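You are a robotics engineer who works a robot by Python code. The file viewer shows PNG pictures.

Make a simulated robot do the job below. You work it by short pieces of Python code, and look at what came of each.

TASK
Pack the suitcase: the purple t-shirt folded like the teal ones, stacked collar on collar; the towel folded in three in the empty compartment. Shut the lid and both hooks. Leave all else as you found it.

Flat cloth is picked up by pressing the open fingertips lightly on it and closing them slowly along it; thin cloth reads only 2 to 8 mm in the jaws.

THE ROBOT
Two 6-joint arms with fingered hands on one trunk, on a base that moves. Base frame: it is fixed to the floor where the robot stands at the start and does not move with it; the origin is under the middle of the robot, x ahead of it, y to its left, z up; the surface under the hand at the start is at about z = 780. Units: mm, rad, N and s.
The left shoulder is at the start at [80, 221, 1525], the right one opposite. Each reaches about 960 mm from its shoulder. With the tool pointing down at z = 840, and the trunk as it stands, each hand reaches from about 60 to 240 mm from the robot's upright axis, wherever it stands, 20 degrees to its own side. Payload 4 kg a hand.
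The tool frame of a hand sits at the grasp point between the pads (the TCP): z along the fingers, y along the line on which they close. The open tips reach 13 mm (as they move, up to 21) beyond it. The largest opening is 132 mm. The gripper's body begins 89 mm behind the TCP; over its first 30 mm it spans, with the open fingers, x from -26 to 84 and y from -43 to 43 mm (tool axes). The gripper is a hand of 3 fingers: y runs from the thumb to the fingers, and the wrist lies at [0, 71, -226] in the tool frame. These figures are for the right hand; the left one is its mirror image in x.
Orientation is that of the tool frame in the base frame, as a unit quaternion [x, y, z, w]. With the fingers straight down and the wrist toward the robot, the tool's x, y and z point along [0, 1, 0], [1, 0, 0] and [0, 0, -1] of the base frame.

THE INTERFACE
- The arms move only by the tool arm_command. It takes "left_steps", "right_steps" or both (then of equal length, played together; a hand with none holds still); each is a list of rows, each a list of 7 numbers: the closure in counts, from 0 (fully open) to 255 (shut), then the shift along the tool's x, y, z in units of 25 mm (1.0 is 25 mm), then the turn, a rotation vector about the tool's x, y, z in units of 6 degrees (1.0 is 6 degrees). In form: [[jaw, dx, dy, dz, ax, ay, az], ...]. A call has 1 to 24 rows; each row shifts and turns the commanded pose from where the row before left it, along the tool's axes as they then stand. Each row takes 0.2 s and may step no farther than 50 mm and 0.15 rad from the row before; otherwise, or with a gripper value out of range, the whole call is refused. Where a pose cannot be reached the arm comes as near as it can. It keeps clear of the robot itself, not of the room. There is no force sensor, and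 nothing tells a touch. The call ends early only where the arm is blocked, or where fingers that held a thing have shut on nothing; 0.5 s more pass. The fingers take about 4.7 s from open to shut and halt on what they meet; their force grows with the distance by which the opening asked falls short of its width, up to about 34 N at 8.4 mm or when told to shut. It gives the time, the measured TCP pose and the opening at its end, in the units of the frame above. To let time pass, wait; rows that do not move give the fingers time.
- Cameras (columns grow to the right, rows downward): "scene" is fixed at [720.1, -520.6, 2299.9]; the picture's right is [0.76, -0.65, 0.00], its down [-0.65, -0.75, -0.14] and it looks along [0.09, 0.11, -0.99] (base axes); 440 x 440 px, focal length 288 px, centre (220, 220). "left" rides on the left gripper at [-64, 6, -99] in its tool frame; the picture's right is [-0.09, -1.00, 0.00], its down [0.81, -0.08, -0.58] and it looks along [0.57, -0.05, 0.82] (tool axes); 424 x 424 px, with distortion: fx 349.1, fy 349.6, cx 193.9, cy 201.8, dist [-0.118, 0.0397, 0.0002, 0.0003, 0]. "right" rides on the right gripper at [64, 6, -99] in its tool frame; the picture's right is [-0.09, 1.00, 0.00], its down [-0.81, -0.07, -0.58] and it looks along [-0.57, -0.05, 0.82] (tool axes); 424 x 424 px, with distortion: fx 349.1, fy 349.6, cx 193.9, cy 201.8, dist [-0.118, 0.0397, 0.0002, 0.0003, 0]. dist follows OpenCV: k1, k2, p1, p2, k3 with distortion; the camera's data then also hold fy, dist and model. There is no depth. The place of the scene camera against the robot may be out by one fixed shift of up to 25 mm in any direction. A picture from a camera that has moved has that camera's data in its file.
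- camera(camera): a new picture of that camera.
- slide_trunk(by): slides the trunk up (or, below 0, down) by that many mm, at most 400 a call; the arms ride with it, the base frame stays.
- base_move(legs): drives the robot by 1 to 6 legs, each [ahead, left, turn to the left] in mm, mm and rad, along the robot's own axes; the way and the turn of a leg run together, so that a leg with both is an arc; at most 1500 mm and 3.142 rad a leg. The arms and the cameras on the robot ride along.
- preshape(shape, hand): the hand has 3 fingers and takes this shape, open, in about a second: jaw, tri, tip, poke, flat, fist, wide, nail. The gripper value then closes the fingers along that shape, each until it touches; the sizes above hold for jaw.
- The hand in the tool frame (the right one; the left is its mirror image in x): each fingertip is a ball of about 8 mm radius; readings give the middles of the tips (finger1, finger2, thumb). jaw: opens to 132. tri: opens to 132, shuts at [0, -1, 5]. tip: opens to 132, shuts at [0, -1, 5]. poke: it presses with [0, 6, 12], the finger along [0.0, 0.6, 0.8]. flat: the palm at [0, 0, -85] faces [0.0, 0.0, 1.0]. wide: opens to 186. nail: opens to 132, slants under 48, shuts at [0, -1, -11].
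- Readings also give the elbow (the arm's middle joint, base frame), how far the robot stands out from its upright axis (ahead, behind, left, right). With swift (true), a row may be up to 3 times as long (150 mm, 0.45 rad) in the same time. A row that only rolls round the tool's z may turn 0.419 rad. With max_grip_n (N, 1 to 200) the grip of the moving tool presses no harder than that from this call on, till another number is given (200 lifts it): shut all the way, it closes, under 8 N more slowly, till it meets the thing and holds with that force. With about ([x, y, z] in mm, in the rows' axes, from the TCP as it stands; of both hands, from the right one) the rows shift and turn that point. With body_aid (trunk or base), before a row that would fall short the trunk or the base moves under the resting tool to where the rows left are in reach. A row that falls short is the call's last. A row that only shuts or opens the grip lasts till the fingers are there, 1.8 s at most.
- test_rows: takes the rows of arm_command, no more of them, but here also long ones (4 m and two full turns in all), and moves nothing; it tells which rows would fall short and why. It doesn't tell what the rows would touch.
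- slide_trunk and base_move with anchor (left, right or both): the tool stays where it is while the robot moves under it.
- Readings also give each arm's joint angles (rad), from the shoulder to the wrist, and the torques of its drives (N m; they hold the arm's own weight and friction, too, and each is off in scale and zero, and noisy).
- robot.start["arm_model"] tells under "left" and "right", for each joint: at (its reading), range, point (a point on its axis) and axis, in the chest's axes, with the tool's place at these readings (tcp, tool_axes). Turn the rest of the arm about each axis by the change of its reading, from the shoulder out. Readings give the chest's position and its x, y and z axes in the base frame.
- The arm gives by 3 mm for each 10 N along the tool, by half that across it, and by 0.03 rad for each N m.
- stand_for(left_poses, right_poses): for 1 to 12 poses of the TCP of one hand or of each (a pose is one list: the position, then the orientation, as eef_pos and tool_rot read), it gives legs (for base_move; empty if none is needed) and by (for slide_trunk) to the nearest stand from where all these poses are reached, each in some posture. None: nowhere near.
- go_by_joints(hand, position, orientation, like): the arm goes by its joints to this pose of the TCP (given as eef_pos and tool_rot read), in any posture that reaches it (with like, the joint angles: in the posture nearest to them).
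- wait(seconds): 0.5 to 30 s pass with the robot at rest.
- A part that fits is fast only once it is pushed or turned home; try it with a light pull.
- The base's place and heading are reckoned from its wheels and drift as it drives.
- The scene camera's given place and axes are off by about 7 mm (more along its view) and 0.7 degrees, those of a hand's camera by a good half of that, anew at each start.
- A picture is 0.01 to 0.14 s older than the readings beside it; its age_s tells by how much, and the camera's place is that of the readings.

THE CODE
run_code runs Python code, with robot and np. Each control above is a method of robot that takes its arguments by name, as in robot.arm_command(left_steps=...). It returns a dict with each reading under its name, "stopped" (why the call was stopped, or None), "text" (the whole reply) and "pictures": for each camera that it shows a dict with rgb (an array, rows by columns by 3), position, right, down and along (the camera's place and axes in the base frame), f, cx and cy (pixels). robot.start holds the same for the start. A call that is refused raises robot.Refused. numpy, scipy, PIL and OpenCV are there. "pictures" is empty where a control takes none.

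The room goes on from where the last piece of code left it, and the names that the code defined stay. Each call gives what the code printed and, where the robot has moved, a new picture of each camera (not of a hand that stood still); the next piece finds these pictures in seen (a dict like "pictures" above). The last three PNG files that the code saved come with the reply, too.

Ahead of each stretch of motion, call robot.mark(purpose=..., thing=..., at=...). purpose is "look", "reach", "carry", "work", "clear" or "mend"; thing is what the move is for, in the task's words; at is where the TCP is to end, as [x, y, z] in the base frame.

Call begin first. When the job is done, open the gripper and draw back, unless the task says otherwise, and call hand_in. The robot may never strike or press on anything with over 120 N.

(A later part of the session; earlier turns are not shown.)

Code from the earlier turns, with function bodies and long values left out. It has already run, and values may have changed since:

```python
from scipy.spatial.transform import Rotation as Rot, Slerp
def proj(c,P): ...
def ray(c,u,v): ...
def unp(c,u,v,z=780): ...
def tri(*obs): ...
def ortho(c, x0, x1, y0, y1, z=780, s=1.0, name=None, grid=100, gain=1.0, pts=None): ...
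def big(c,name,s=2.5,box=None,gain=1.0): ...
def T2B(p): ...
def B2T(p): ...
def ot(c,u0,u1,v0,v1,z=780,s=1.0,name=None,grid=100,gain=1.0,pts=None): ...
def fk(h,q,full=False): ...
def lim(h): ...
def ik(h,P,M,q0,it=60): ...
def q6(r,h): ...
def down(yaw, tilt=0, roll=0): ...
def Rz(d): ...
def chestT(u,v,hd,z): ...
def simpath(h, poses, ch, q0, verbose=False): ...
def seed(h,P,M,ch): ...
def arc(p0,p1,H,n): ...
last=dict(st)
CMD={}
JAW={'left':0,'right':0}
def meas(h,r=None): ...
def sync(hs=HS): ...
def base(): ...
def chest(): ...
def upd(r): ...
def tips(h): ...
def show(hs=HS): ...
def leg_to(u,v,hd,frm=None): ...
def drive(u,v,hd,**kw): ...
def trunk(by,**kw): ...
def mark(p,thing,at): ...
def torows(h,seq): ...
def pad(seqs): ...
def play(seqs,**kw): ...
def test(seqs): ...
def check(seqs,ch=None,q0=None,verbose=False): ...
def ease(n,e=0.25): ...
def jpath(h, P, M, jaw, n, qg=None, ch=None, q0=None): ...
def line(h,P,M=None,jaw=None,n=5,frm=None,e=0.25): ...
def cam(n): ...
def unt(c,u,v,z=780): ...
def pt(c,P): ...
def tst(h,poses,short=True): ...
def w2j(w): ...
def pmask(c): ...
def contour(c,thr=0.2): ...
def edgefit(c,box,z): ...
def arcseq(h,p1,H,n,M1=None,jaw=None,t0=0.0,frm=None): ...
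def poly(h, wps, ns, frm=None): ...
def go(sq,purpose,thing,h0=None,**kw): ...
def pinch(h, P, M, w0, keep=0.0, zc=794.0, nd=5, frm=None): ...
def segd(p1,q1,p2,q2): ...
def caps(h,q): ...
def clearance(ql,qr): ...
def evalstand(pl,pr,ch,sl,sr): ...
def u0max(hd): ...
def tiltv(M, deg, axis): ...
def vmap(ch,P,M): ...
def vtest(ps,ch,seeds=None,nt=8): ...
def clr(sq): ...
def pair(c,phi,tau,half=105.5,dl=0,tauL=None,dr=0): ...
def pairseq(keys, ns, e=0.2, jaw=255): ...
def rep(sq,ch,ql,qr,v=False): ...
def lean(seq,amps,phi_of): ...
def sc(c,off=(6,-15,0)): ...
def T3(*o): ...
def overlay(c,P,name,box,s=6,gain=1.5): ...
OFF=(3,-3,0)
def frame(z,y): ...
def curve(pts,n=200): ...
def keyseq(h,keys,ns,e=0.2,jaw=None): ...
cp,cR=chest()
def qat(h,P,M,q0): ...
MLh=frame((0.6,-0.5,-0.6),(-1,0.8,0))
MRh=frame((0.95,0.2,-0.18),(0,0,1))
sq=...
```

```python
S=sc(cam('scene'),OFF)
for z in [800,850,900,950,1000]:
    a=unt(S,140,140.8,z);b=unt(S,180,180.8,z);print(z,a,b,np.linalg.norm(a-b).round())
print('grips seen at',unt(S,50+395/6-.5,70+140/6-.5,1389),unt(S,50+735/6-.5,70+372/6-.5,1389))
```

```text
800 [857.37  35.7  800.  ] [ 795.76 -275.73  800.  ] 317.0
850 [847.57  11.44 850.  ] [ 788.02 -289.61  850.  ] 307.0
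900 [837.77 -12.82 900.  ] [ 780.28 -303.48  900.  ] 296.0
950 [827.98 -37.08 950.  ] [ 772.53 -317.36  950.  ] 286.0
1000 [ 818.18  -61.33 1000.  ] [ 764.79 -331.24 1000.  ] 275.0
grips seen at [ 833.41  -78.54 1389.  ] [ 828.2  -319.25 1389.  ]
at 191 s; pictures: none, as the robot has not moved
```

```python
sq={'left':keyseq('left',[((890,-58,1310),None),((760,-57,1170),frame((0.4,-0.55,-0.72),(-1,0.7,0))),((600,-57,1030),frame((0.25,-0.55,-0.8),(-1,0.7,0)))],[5,7,8]),
    'right':keyseq('right',[((890,-319,1310),frame((0.93,0.15,-0.3),(0,0,1))),((760,-320,1170),frame((0.85,0.15,-0.5),(0,0,1))),((600,-320,1030),frame((0.68,0.15,-0.72),(1,0,1)))],[5,7,8])}
check(sq);clr(sq)
if go(sq,'work','towel'):
    S=sc(cam('scene'),OFF);ot(S,350,1100,-550,200,782,1.5,'o.png',grid=50,gain=1.3)
```

```text
left n 20 err 0.1 margin 0.62 elbow z 1204 maxdq 0.09 step 38 mm 0.058 rad qend [ 0.55 -0.09  1.68  1.25 -1.3   2.07]
right n 20 err 0.1 margin 0.26 elbow z 1204 maxdq 0.09 step 38 mm 0.046 rad qend [-0.53 -0.06  1.85  0.07 -1.69  0.44]
arm clearance 190
t 196.6 base [ 107.16 -313.31    0.47] chest z 1580.6
left P [ 600.    -55.79 1029.6 ] cmd-P [-0.   -1.21  0.4 ] z [ 0.25 -0.55 -0.8 ] yaw 157.5 w 10.9 jaw 255
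   tips [[-12.2, 7.5, 3.2], [11.6, 8.7, 3.4], [0.0, -4.7, -0.7]] q [ 0.55 -0.09  1.69  1.25 -1.3   2.07] tq [ 0.51  8.97  8.6   0.73  0.2  -0.07]
right P [ 600.62 -317.78 1029.8 ] cmd-P [-0.62 -2.22  0.2 ] z [ 0.68  0.15 -0.72] yaw 0.7 w 9.8 jaw 255
   tips [[11.7, 4.9, 1.9], [-12.4, 5.3, 2.1], [0.1, -4.2, -2.0]] q [-0.53 -0.07  1.85  0.07 -1.69  0.44] tq [-0.41  8.29  7.32 -0.05  0.36 -0.12]
at 197 s; pictures: scene, right, left, o.png
```

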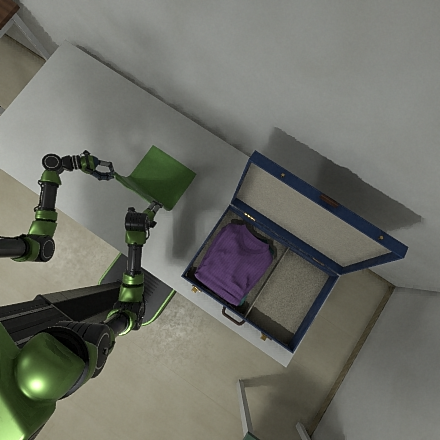

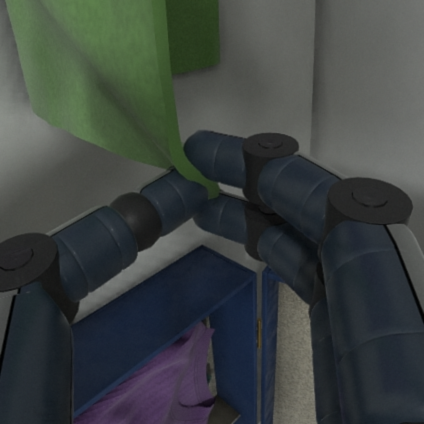

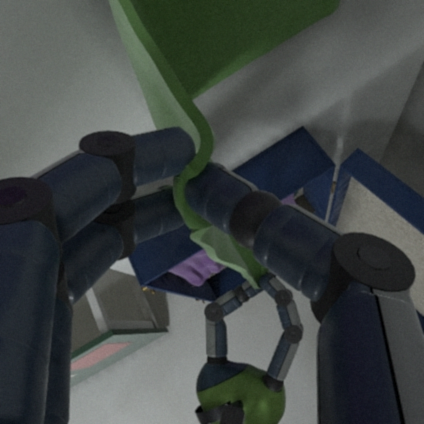

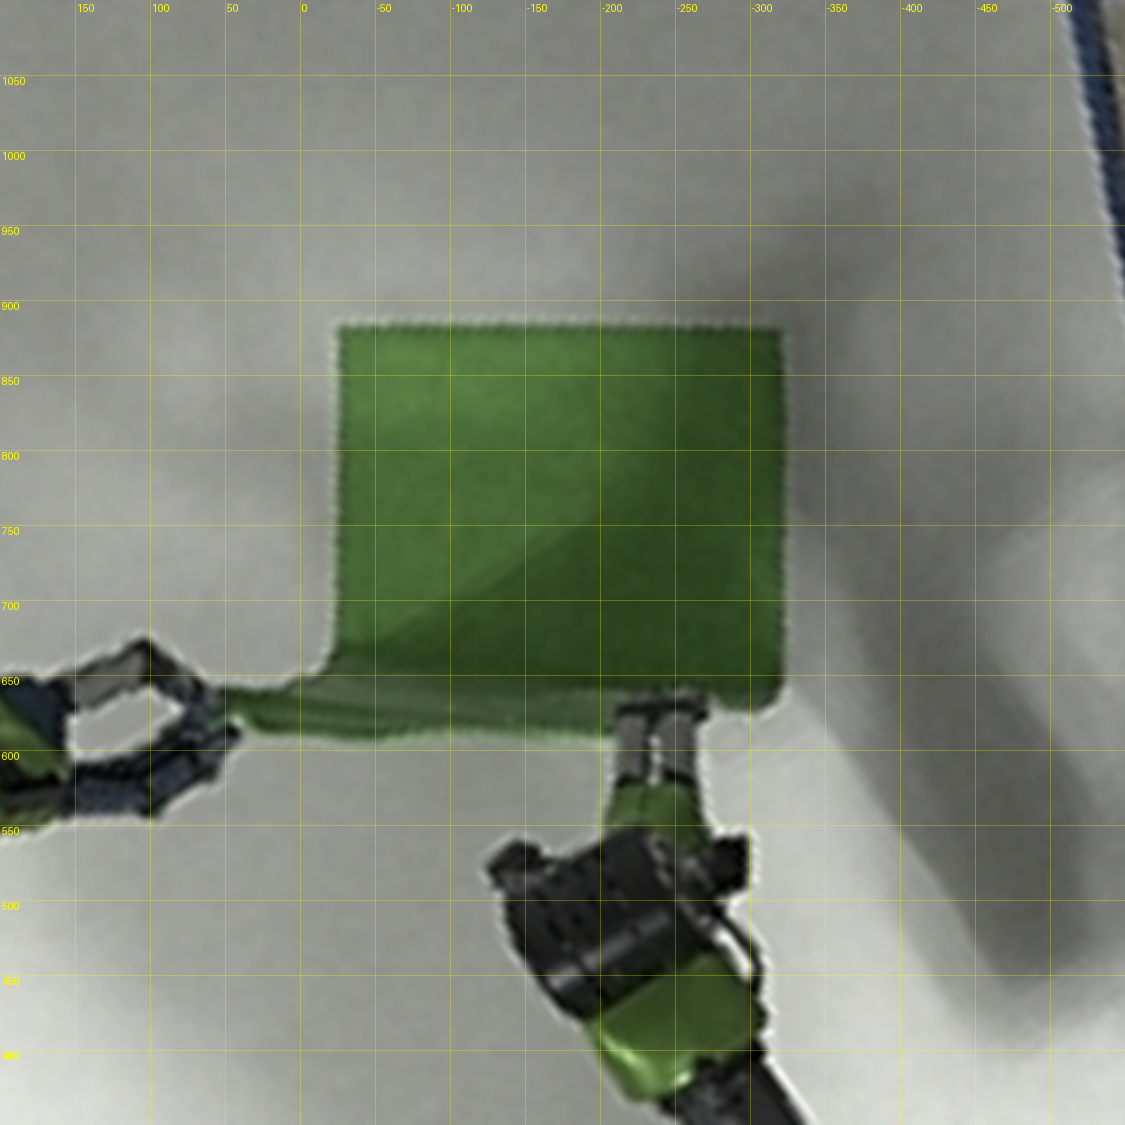

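```python
ML1=frame((0.05,-0.55,-0.83),(-1,0.5,0));ML2=frame((-0.15,-0.55,-0.82),(-1,0.35,0))
MR1=frame((0.42,0.15,-0.9),(1,0,0));MR2=frame((0.18,0.2,-0.96),(1,0,0))
sq={'left':poly('left',[((522,-52,942),ML1,None),((645,-46,838),ML2,None)],[8,10]),
    'right':poly('right',[((522,-316,942),MR1,None),((645,-312,838),MR2,None)],[8,10])}
check(sq);clr(sq)
if go(sq,'work','towel'):
    S=sc(cam('scene'),OFF);ot(S,350,1100,-550,200,782,1.5,'o.png',grid=50,gain=1.3)
    big(cam('right'),'a.png',2,gain=2);big(cam('left'),'b.png',2,gain=2)
```

```text
left n 18 err 7.5 margin 0.25 elbow z 1204 maxdq 0.36 step 19 mm 0.040 rad qend [ 0.42  0.54  0.32  1.16 -0.98  1.87]
right n 18 err 6.5 margin 0.27 elbow z 1204 maxdq 0.31 step 19 mm 0.050 rad qend [-0.34  0.63  0.32  0.34 -1.4   0.15]
arm clearance 194
left hand would fall short: row 18 (row 18: the arm is stretched; short by 5.0 mm and 0.0 rad; the last pose is in reach with the trunk moved by -100.0 mm; with body_aid the robot looks for a place from which the rows are in reach)
right hand would fall short: row 18 (row 18: the arm is stretched; short by 3.0 mm and 0.0 rad; the last pose is in reach with the trunk moved by -100.0 mm; with body_aid the robot looks for a place from which the rows are in reach)
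left fingertips at the last pose, as now bent (base frame): [[627.0, 133.0, 828.0], [624.0, 114.0, 841.0], [639.0, 125.0, 838.0]]
right
at 197 s; pictures: scene
```

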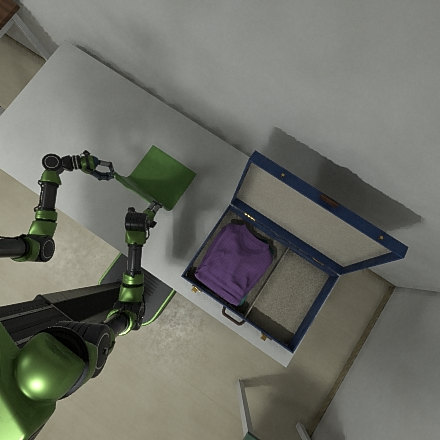

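```python
import inspect
show()
c=sc(cam('scene'),OFF)
ot(c,300,1150,-1300,100,784,0.8,'o1.png')
big(cam('left'),'l.png',2); big(cam('right'),'r.png',2)
```

```text
t 196.6 base [ 107.16 -313.31    0.47] chest z 1580.6
left P [ 600.    -55.79 1029.6 ] cmd-P [-0.   -1.21  0.4 ] z [ 0.25 -0.55 -0.8 ] yaw 157.5 w 10.9 jaw 255
   tips [[-12.2, 7.5, 3.2], [11.6, 8.7, 3.4], [0.0, -4.7, -0.7]] q [ 0.55 -0.09  1.69  1.25 -1.3   2.07] tq [ 0.51  8.97  8.6   0.73  0.2  -0.07]
right P [ 600.62 -317.78 1029.8 ] cmd-P [-0.62 -2.22  0.2 ] z [ 0.68  0.15 -0.72] yaw 0.7 w 9.8 jaw 255
   tips [[11.7, 4.9, 1.9], [-12.4, 5.3, 2.1], [0.1, -4.2, -2.0]] q [-0.53 -0.07  1.85  0.07 -1.69  0.44] tq [-0.41  8.29  7.32 -0.05  0.36 -0.12]
at 197 s; pictures: o1.png, l.png, r.png
```

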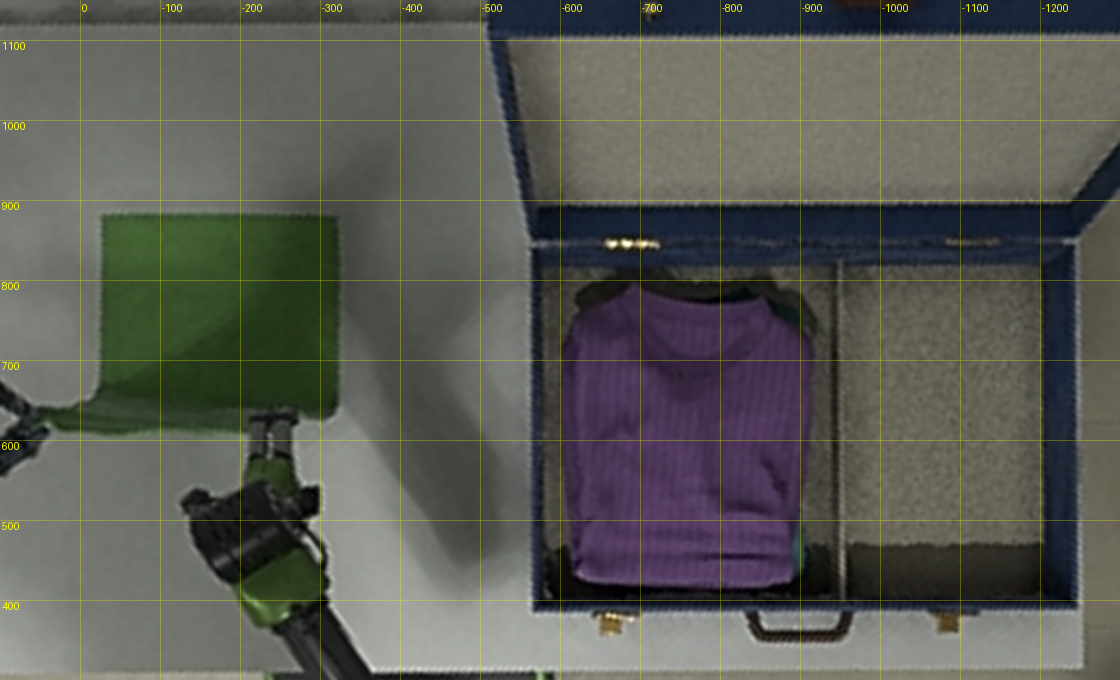

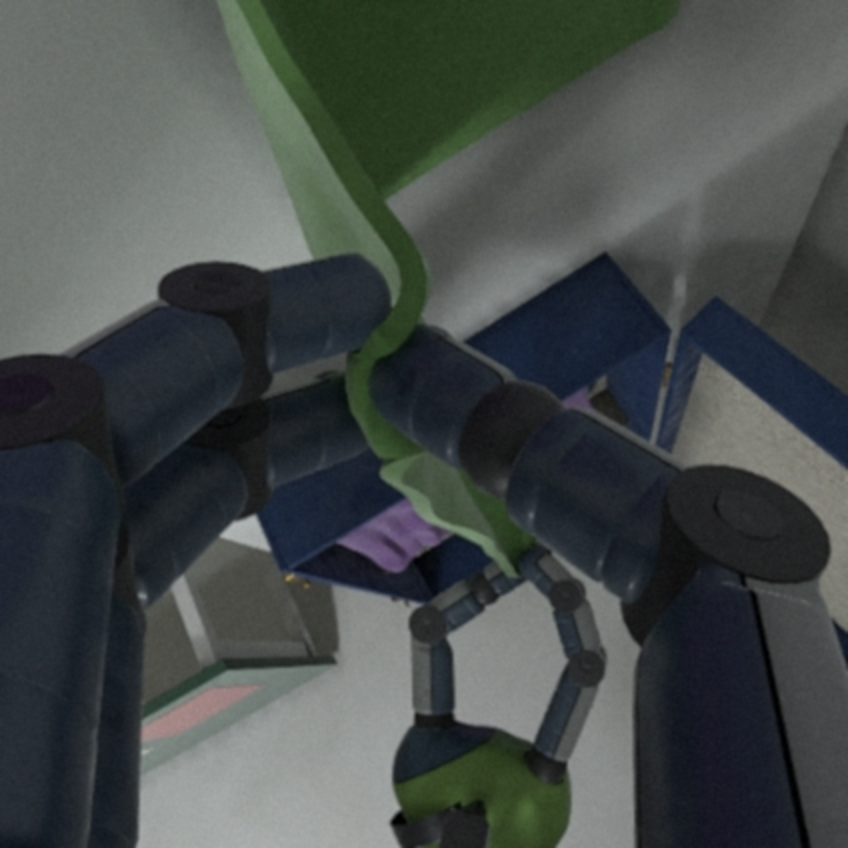

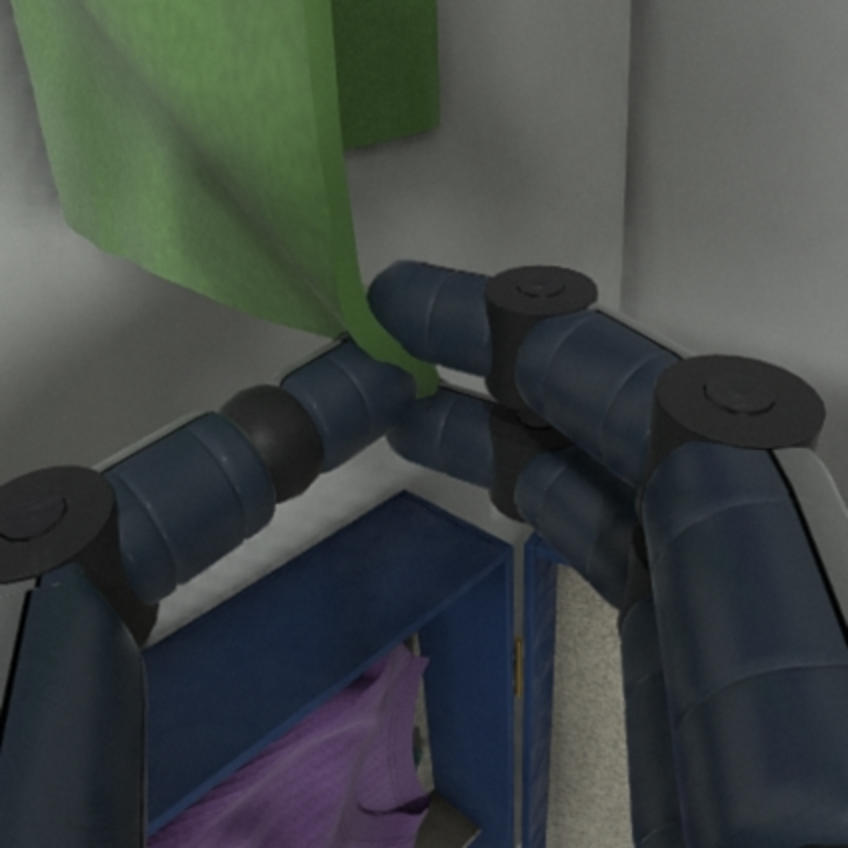

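```python
ML1=frame((0.05,-0.55,-0.83),(-1,0.5,0)); ML2=frame((-0.15,-0.55,-0.82),(-1,0.35,0)); MR1=frame((0.42,0.15,-0.9),(1,0,0)); MR2=frame((0.18,0.2,-0.96),(1,0,0))
for cz in [1500,1450,1400,1350,1320]:
    ch=chestT(107,-313,0.5,cz)
    print(cz)
    for h,l in {'left':[CMD['left'],((522,-52,942),ML1),((645,-46,838),ML2),((680,-46,805),ML2)],'right':[CMD['right'],((522,-316,942),MR1),((645,-312,838),MR2),((680,-312,805),MR2)]}.items():
        q=q6(last,h)
        for p,m in l:
            r=ik(h,ch[1].T@(np.array(p)-ch[0]),ch[1].T@m,q);q=r[0];print('  ',h,np.round(q,2),np.round(r[1:],1) if np.ndim(r[1])==0 else r[1:])
print(chest())
```

```text
1500
   left [ 0.53 -0.06  1.89  1.19 -1.38  2.3 ] [0.1]
   left [ 0.61 -0.15  1.8   1.06 -1.45  2.32] [0.2]
   left [ 0.41  0.33  0.94  0.97 -1.19  2.27] [0.]
   left [ 0.39  0.61  0.33  1.12 -1.01  1.98] [0.1]
   right [-0.52 -0.    2.02  0.08 -1.92  0.45] [0.1]
   right [-0.52 -0.06  1.88  0.3  -1.96  0.61] [0.]
   right [-0.34  0.44  0.92  0.35 -1.79  0.29] [0.]
   right [-0.31  0.77  0.21  0.33 -1.43  0.15] [1.4]
1450
   left [ 0.53 -0.03  2.    1.17 -1.43  2.44] [0.]
   left [ 0.61 -0.15  1.94  1.05 -1.52  2.44] [0.2]
   left [ 0.41  0.27  1.17  0.93 -1.3   2.43] [0.]
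   left [ 0.39  0.42  0.85  0.98 -1.17  2.29] [0.]
   right [-0.52  0.06  2.12  0.08 -2.01  0.46] [19.8]
   right [-0.52 -0.03  2.    0.32 -2.01  0.66] [30.3]
   right [-0.34  0.39  1.14  0.37 -1.95  0.35] [0.]
   right [-0.31  0.55  0.78  0.34 -1.78  0.26] [0.]
1400
   left [ 0.53  0.02  2.1   1.16 -1.49  2.58] [0.]
   left [ 0.61 -0.12  2.06  1.05 -1.59  2.57] [0.]
   left [ 0.41  0.25  1.36  0.9  -1.39  2.55] [0.1]
   left [ 0.39  0.36  1.09  0.92 -1.28  2.45] [0.1]
   right [-0.52  0.13  2.21  0.09 -2.01  0.48] [71.6]
   right [-0.52  0.02  2.12  0.36 -2.01  0.72] [79.]
   right [-0.33  0.38  1.3   0.39 -2.01  0.42] [27.1]
   right [-0.31  0.5   1.02  0.36 -1.95  0.33] [0.2]
1350
   left [ 0.53  0.09  2.19  1.15 -1.56  2.72] [0.]
   left [ 0.61 -0.08  2.17  1.05 -1.67  2.71] [0.]
   left [ 0.41  0.25  1.5   0.88 -1.48  2.67] [0.]
   left [ 0.39  0.34  1.27  0.89 -1.38  2.58] [0.1]
   right [-0.51  0.23  2.31  0.11 -2.01  0.5 ] [132.6]
   right [-0.5   0.1   2.24  0.43 -2.01  0.81] [134.8]
   right [-0.33  0.39  1.44  0.44 -2.01  0.49] [70.6]
   right [-0.31  0.48  1.19  0.38 -2.01  0.39] [27.3]
1320
   left [ 0.53  0.15  2.23  1.15 -1.59  2.8 ] [0.]
   left [ 0.61 -0.04  2.23  1.07 -1.72  2.79] [0.]
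   left [ 0.41  0.26  1.58  0.88 -1.54  2.73] [0.]
   left [ 0.39  0.34  1.36  0.88 -1.43  2.65] [0.]
   right [-0.5   0.31  2.38  0.14 -2.01  0.53] [175.7]
   right [-0.48  0.16  2.31  0.52 -2.01  0.89] [172.]
   right [-0.33  0.41  1.52  0.47 -2.01  0.54] [96.9]
   right [-0.31  0.49  1.28  0.41 -2.01  0.43] [53.6]
(array([ 112.39, -311.19, 1580.6 ]), array([[ 1., -0.,  0.],
       [ 0.,  1.,  0.],
       [-0., -0.,  1.]]))
at 197 s; pictures: none, as the robot has not moved
```

```python
MR1=frame((0.5,0.15,-0.85),(1,0,0))
sq={'left':line('left',(545,-54,1025),ML1,None,5),'right':line('right',(545,-318,1025),MR1,None,5)}
check(sq)
r=go(sq,'work','towel: first fold')
if r is not None:
    mark('work','towel: first fold',(545,-54,930)); trunk(-95); show()
    sq={'left':line('left',(640,-48,842),ML2,None,9),'right':line('right',(640,-314,842),MR2,None,9)}
    check(sq)
    r=go(sq,'work','towel: first fold')
c=sc(cam('scene'),OFF)
ot(c,400,950,-450,100,788,1.8,'o1.png',50)
big(cam('left'),'l.png',2); big(cam('right'),'r.png',2)
```

```text
left n 5 err 0.2 margin 0.59 elbow z 1204 maxdq 0.07 step 14 mm 0.067 rad qend [ 0.57 -0.12  1.77  1.05 -1.42  2.34]
right n 5 err 0.2 margin 0.13 elbow z 1204 maxdq 0.05 step 14 mm 0.063 rad qend [-0.52 -0.07  1.89  0.25 -1.88  0.58]
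t 198.1 base [ 107.16 -313.31    0.47] chest z 1580.6
left P [ 544.63  -52.65 1024.9 ] cmd-P [ 0.37 -1.35  0.1 ] z [ 0.05 -0.55 -0.83] yaw 161.9 w 10.9 jaw 255
   tips [[-12.0, 9.2, 2.6], [11.6, 8.7, 3.4], [0.0, -4.7, -0.7]] q [ 0.58 -0.13  1.79  1.05 -1.43  2.34] tq [0.63 8.01 8.41 0.7  0.13 0.  ]
right P [ 544.66 -316.45 1025.1 ] cmd-P [ 0.34 -1.55 -0.1 ] z [ 0.5   0.15 -0.85] yaw -5.4 w 9.5 jaw 255
   tips [[11.3, 6.1, 2.3], [-12.4, 5.3, 2.1], [0.1, -4.2, -2.0]] q [-0.53 -0.08  1.91  0.25 -1.88  0.58] tq [-0.09  7.14  6.91  0.19  0.11 -0.18]
t 200.0 base [ 107.16 -313.31    0.47] chest z 1485.1
left P [544.68 -52.46 930.2 ] cmd-P [0. 0. 0.] z [ 0.05 -0.55 -0.83] yaw 161.9 w 10.9 jaw 255
   tips [[-12.0, 9.2, 2.6], [11.6, 8.7, 3.4], [0.0, -4.7, -0.7]] q [ 0.58 -0.13  1.79  1.05 -1.43  2.34] tq [ 0.24  7.    8.77  0.63  0.12 -0.03]
right P [ 545.87 -316.16  931.1 ] cmd-P [0. 0. 0.] z [ 0.5   0.15 -0.85] yaw -5.5 w 9.5 jaw 255
   tips [[11.3, 6.1, 2.3], [-12.4, 5.3, 2.1], [0.1, -4.2, -2.0]] q [-0.52 -0.08  1.91  0.25 -1.88  0.58] tq [-0.62  7.3   6.53  0.26  0.12 -0.17]
left n 9 err 0.2 margin 0.59 elbow z 1109 maxdq 0.11 step 18 mm 0.032 rad qend [ 0.42  0.26  1.1   0.95 -1.25  2.35]
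right n 9 err 0.0 margin 0.09 elbow z 1109 maxdq 0.14 step 18 mm 0.048 rad qend [-0.34  0.38  1.06  0.36 -1.87  0.32]
t 202.6 base [ 107.16 -313.31    0.47] chest z 1485.4
left P [640.14 -47.81 841.2 ] cmd-P [-0.14 -0.19  0.8 ] z [-0.15 -0.55 -0.82] yaw 161.9 w 10.9 jaw 255
   tips [[-12.0, 9.2, 2.6], [11.6, 8.7, 3.4], [0.0, -4.7, -0.7]] q [ 0.42  0.25  1.12  0.95 -1.25  2.36] tq [ 0.43 15.23  8.69  0.45  0.12  0.  ]
right P [ 638.59 -314.39  840.7 ] cmd-P [1.41 0.39 1.3 ] z [ 0.18  0.2  -0.96] yaw -2.3 w 9.2 jaw 255
   tips [[11.8, 5.5, 2.5], [-12.4, 5.3, 2.1], [-0.7, -3.5, -2.5]] q [-0.34  0.36  1.1   0.36 -1.88  0.33] tq [-0.25 15.2   6.39  0.19 -0.24 -0.09]
at 203 s; pictures: scene, right, left, o1.png, l.png, r.png
```

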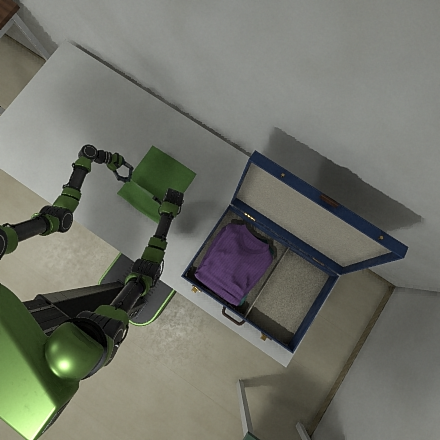

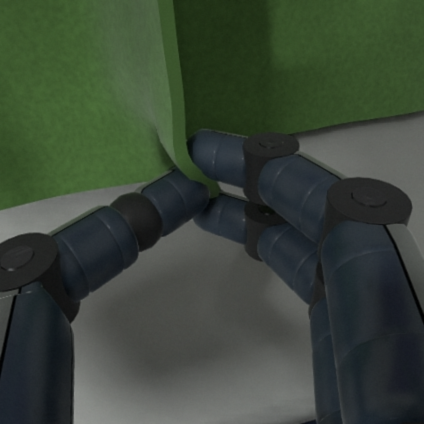

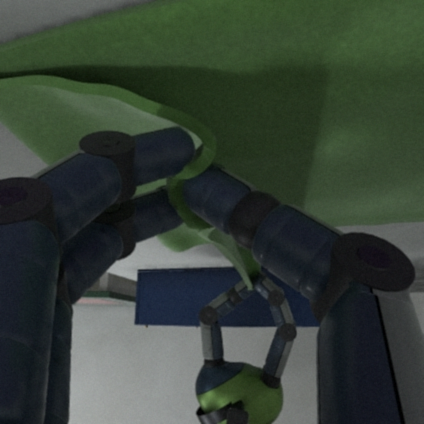

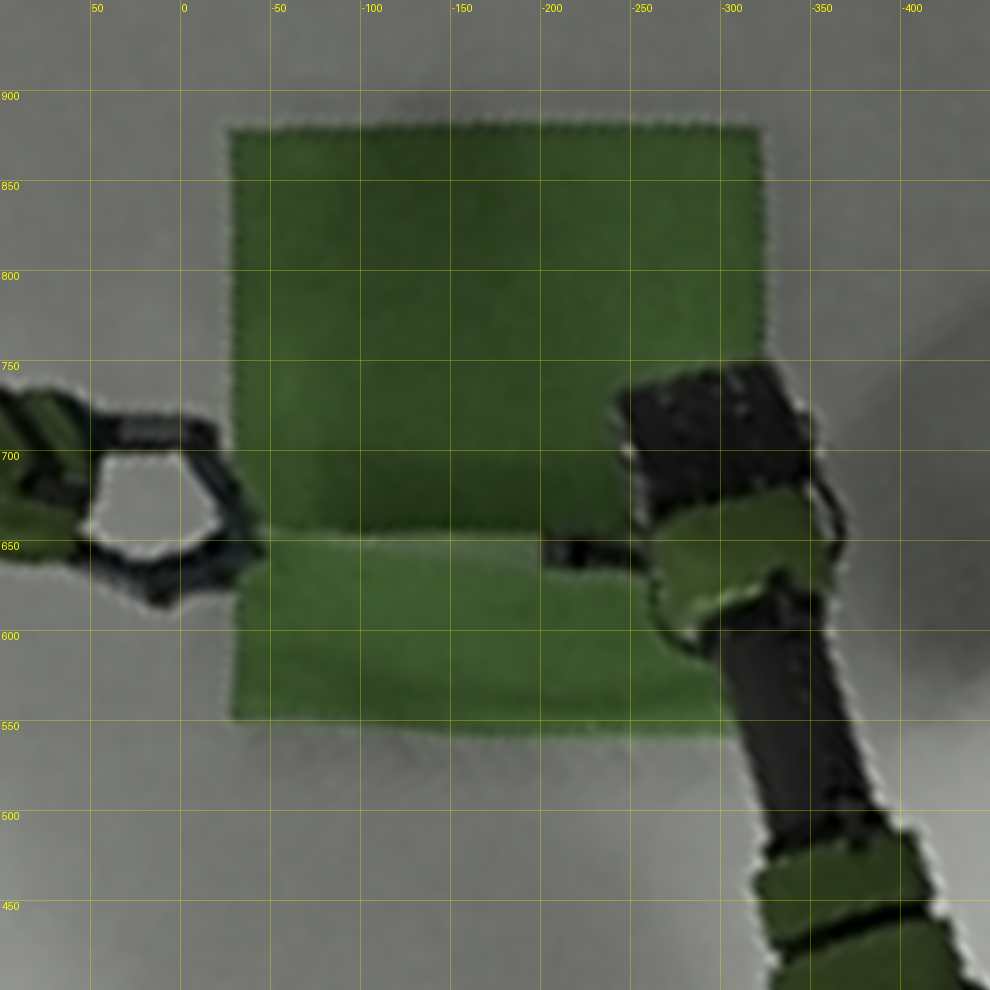

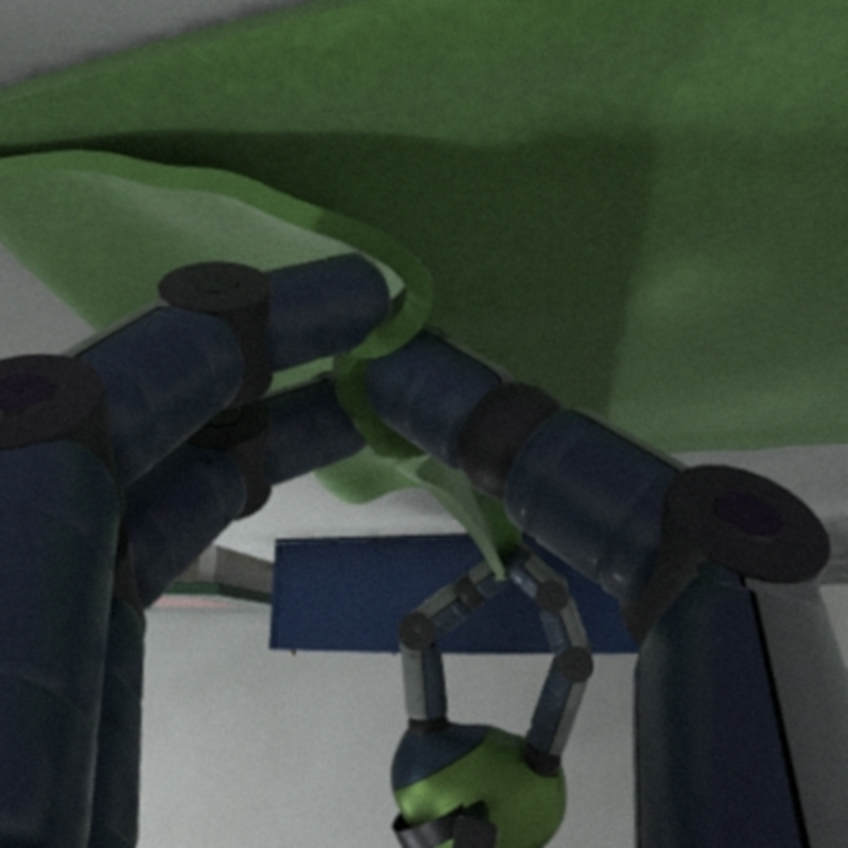

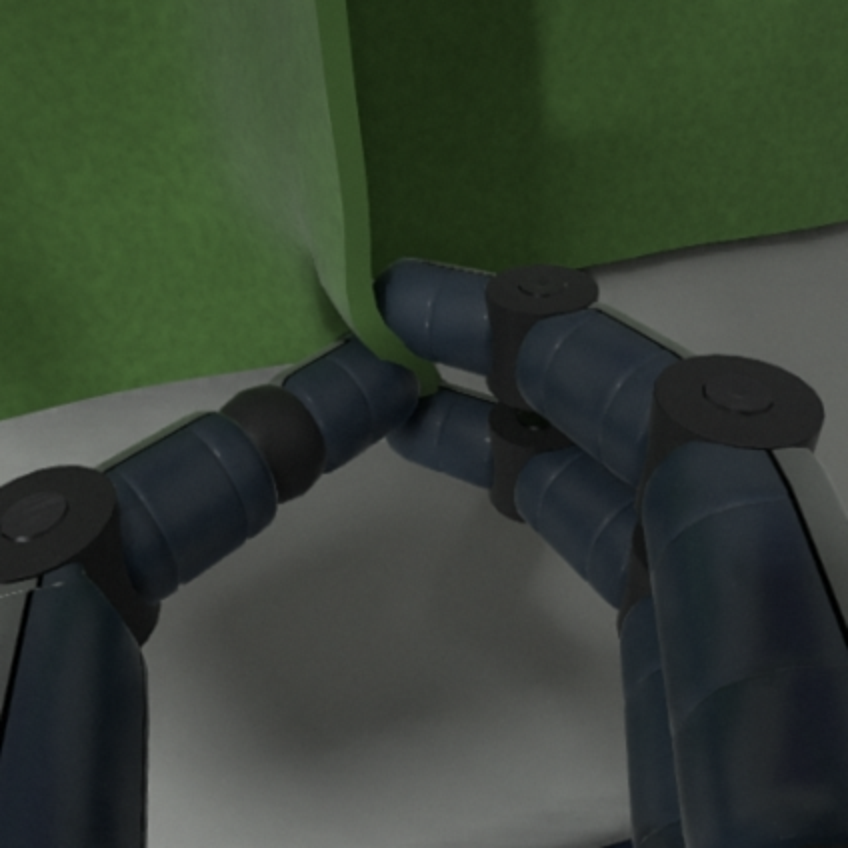

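```python
MR3=frame((0.18,0.2,-0.96),(1,0,0))
sl=line('left',(686,-46,812),None,None,5); sr=line('right',(681,-314,808),MR3,None,5)
j=w2j(34)
sl+=line('left',(698,-46,812),None,j,5,frm=sl[-1],e=0); sr+=line('right',(693,-314,808),None,j,5,frm=sr[-1],e=0)
sl+=[sl[-1]]; sr+=[sr[-1]]
sl+=line('left',(712,-38,860),None,j,4,frm=sl[-1]); sr+=line('right',(707,-316,860),None,j,4,frm=sr[-1])
sq={'left':sl,'right':sr}
check(sq)
r=go(sq,'work','towel: first fold')
c=sc(cam('scene'),OFF)
ot(c,400,950,-450,100,788,1.8,'o1.png',50)
big(cam('left'),'l.png',2); big(cam('right'),'r.png',2)
```

```text
left n 15 err 0.1 margin 0.52 elbow z 1136 maxdq 0.12 step 16 mm 0.000 rad qend [ 0.38  0.49  0.8   0.97 -1.18  2.31]
right n 15 err 0.2 margin 0.16 elbow z 1155 maxdq 0.13 step 17 mm 0.000 rad qend [-0.3   0.61  0.75  0.33 -1.8   0.25]
t 206.2 base [ 107.16 -313.31    0.47] chest z 1485.4
left P [712.37 -36.73 859.2 ] cmd-P [-0.37 -1.27  0.8 ] z [-0.15 -0.55 -0.82] yaw 161.9 w 32.6 jaw 190
   tips [[-12.0, 25.4, 5.0], [12.2, 23.1, 5.1], [-0.8, -26.0, 4.6]] q [ 0.38  0.48  0.83  0.96 -1.19  2.33] tq [ 0.67 20.18  7.89  0.59 -0.11 -0.07]
right P [ 705.98 -316.71  859.  ] cmd-P [1.02 0.71 1.  ] z [ 0.18  0.2  -0.96] yaw -2.3 w 33.5 jaw 190
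   tips [[12.6, 25.6, 5.2], [-12.0, 25.2, 5.2], [-0.7, -25.9, 3.9]] q [-0.3   0.58  0.81  0.33 -1.82  0.26] tq [ 0.53 17.35  6.42  0.26 -0.15 -0.17]
at 206 s; pictures: scene, right, left, o1.png, l.png, r.png
```

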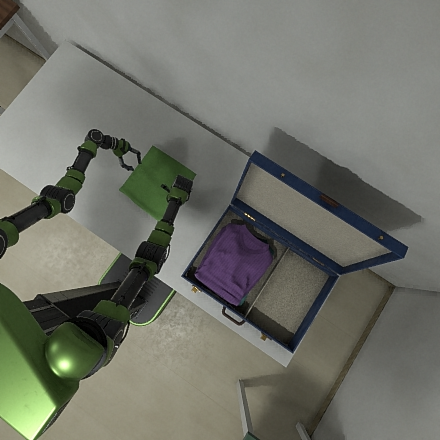

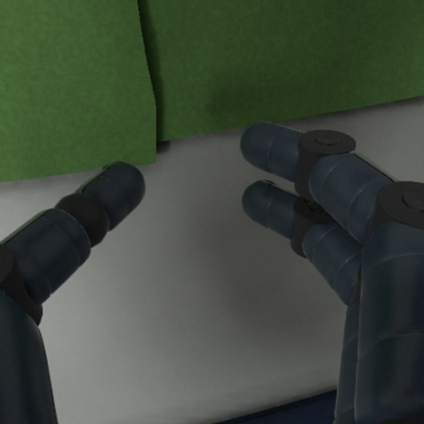

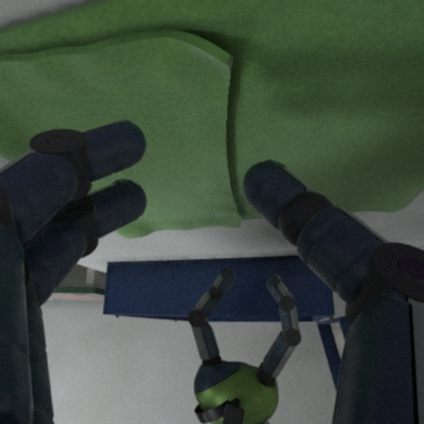

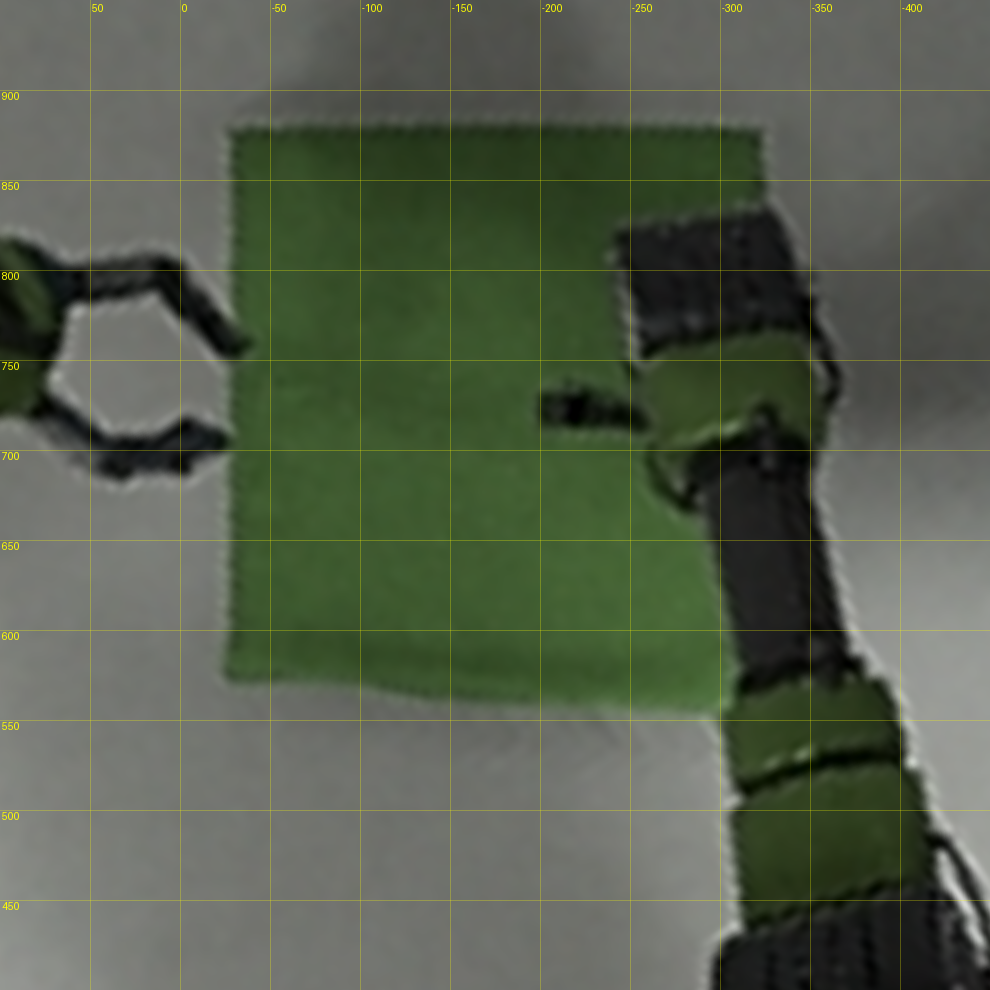

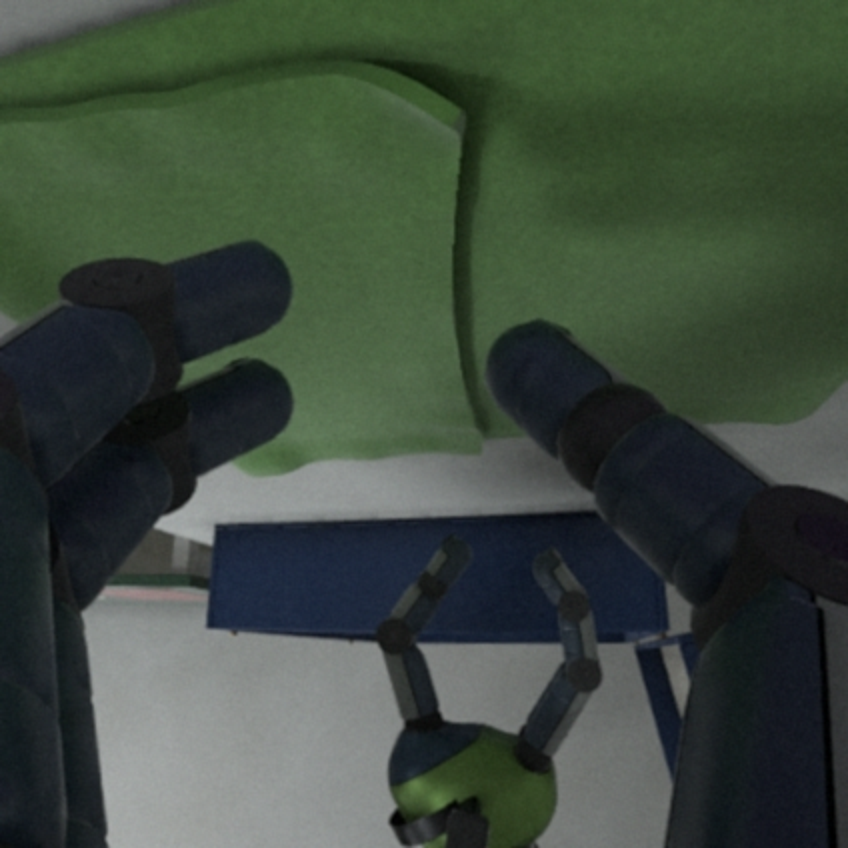

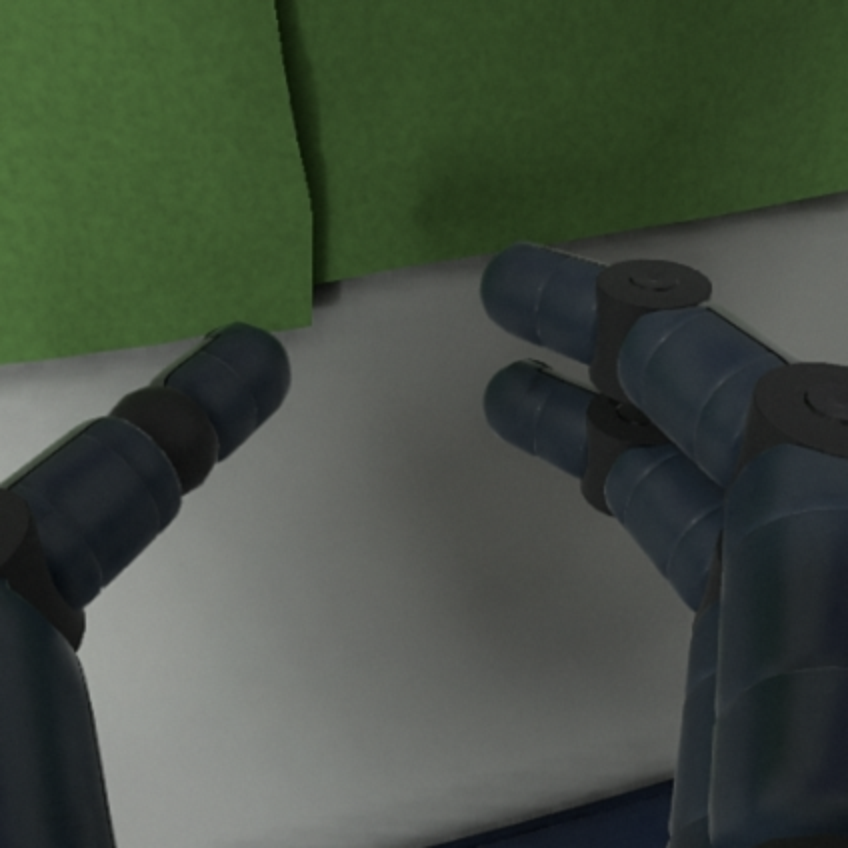

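```python
ot(cam('left'),500,950,-400,50,790,2,'a.png',50,1.3)
ot(cam('right'),500,950,-400,50,790,2,'b.png',50,1.3)
big(cam('scene'),'s.png',8,(105,130,215,235),1.4)
```

```text
at 206 s; pictures: a.png, b.png, s.png
```

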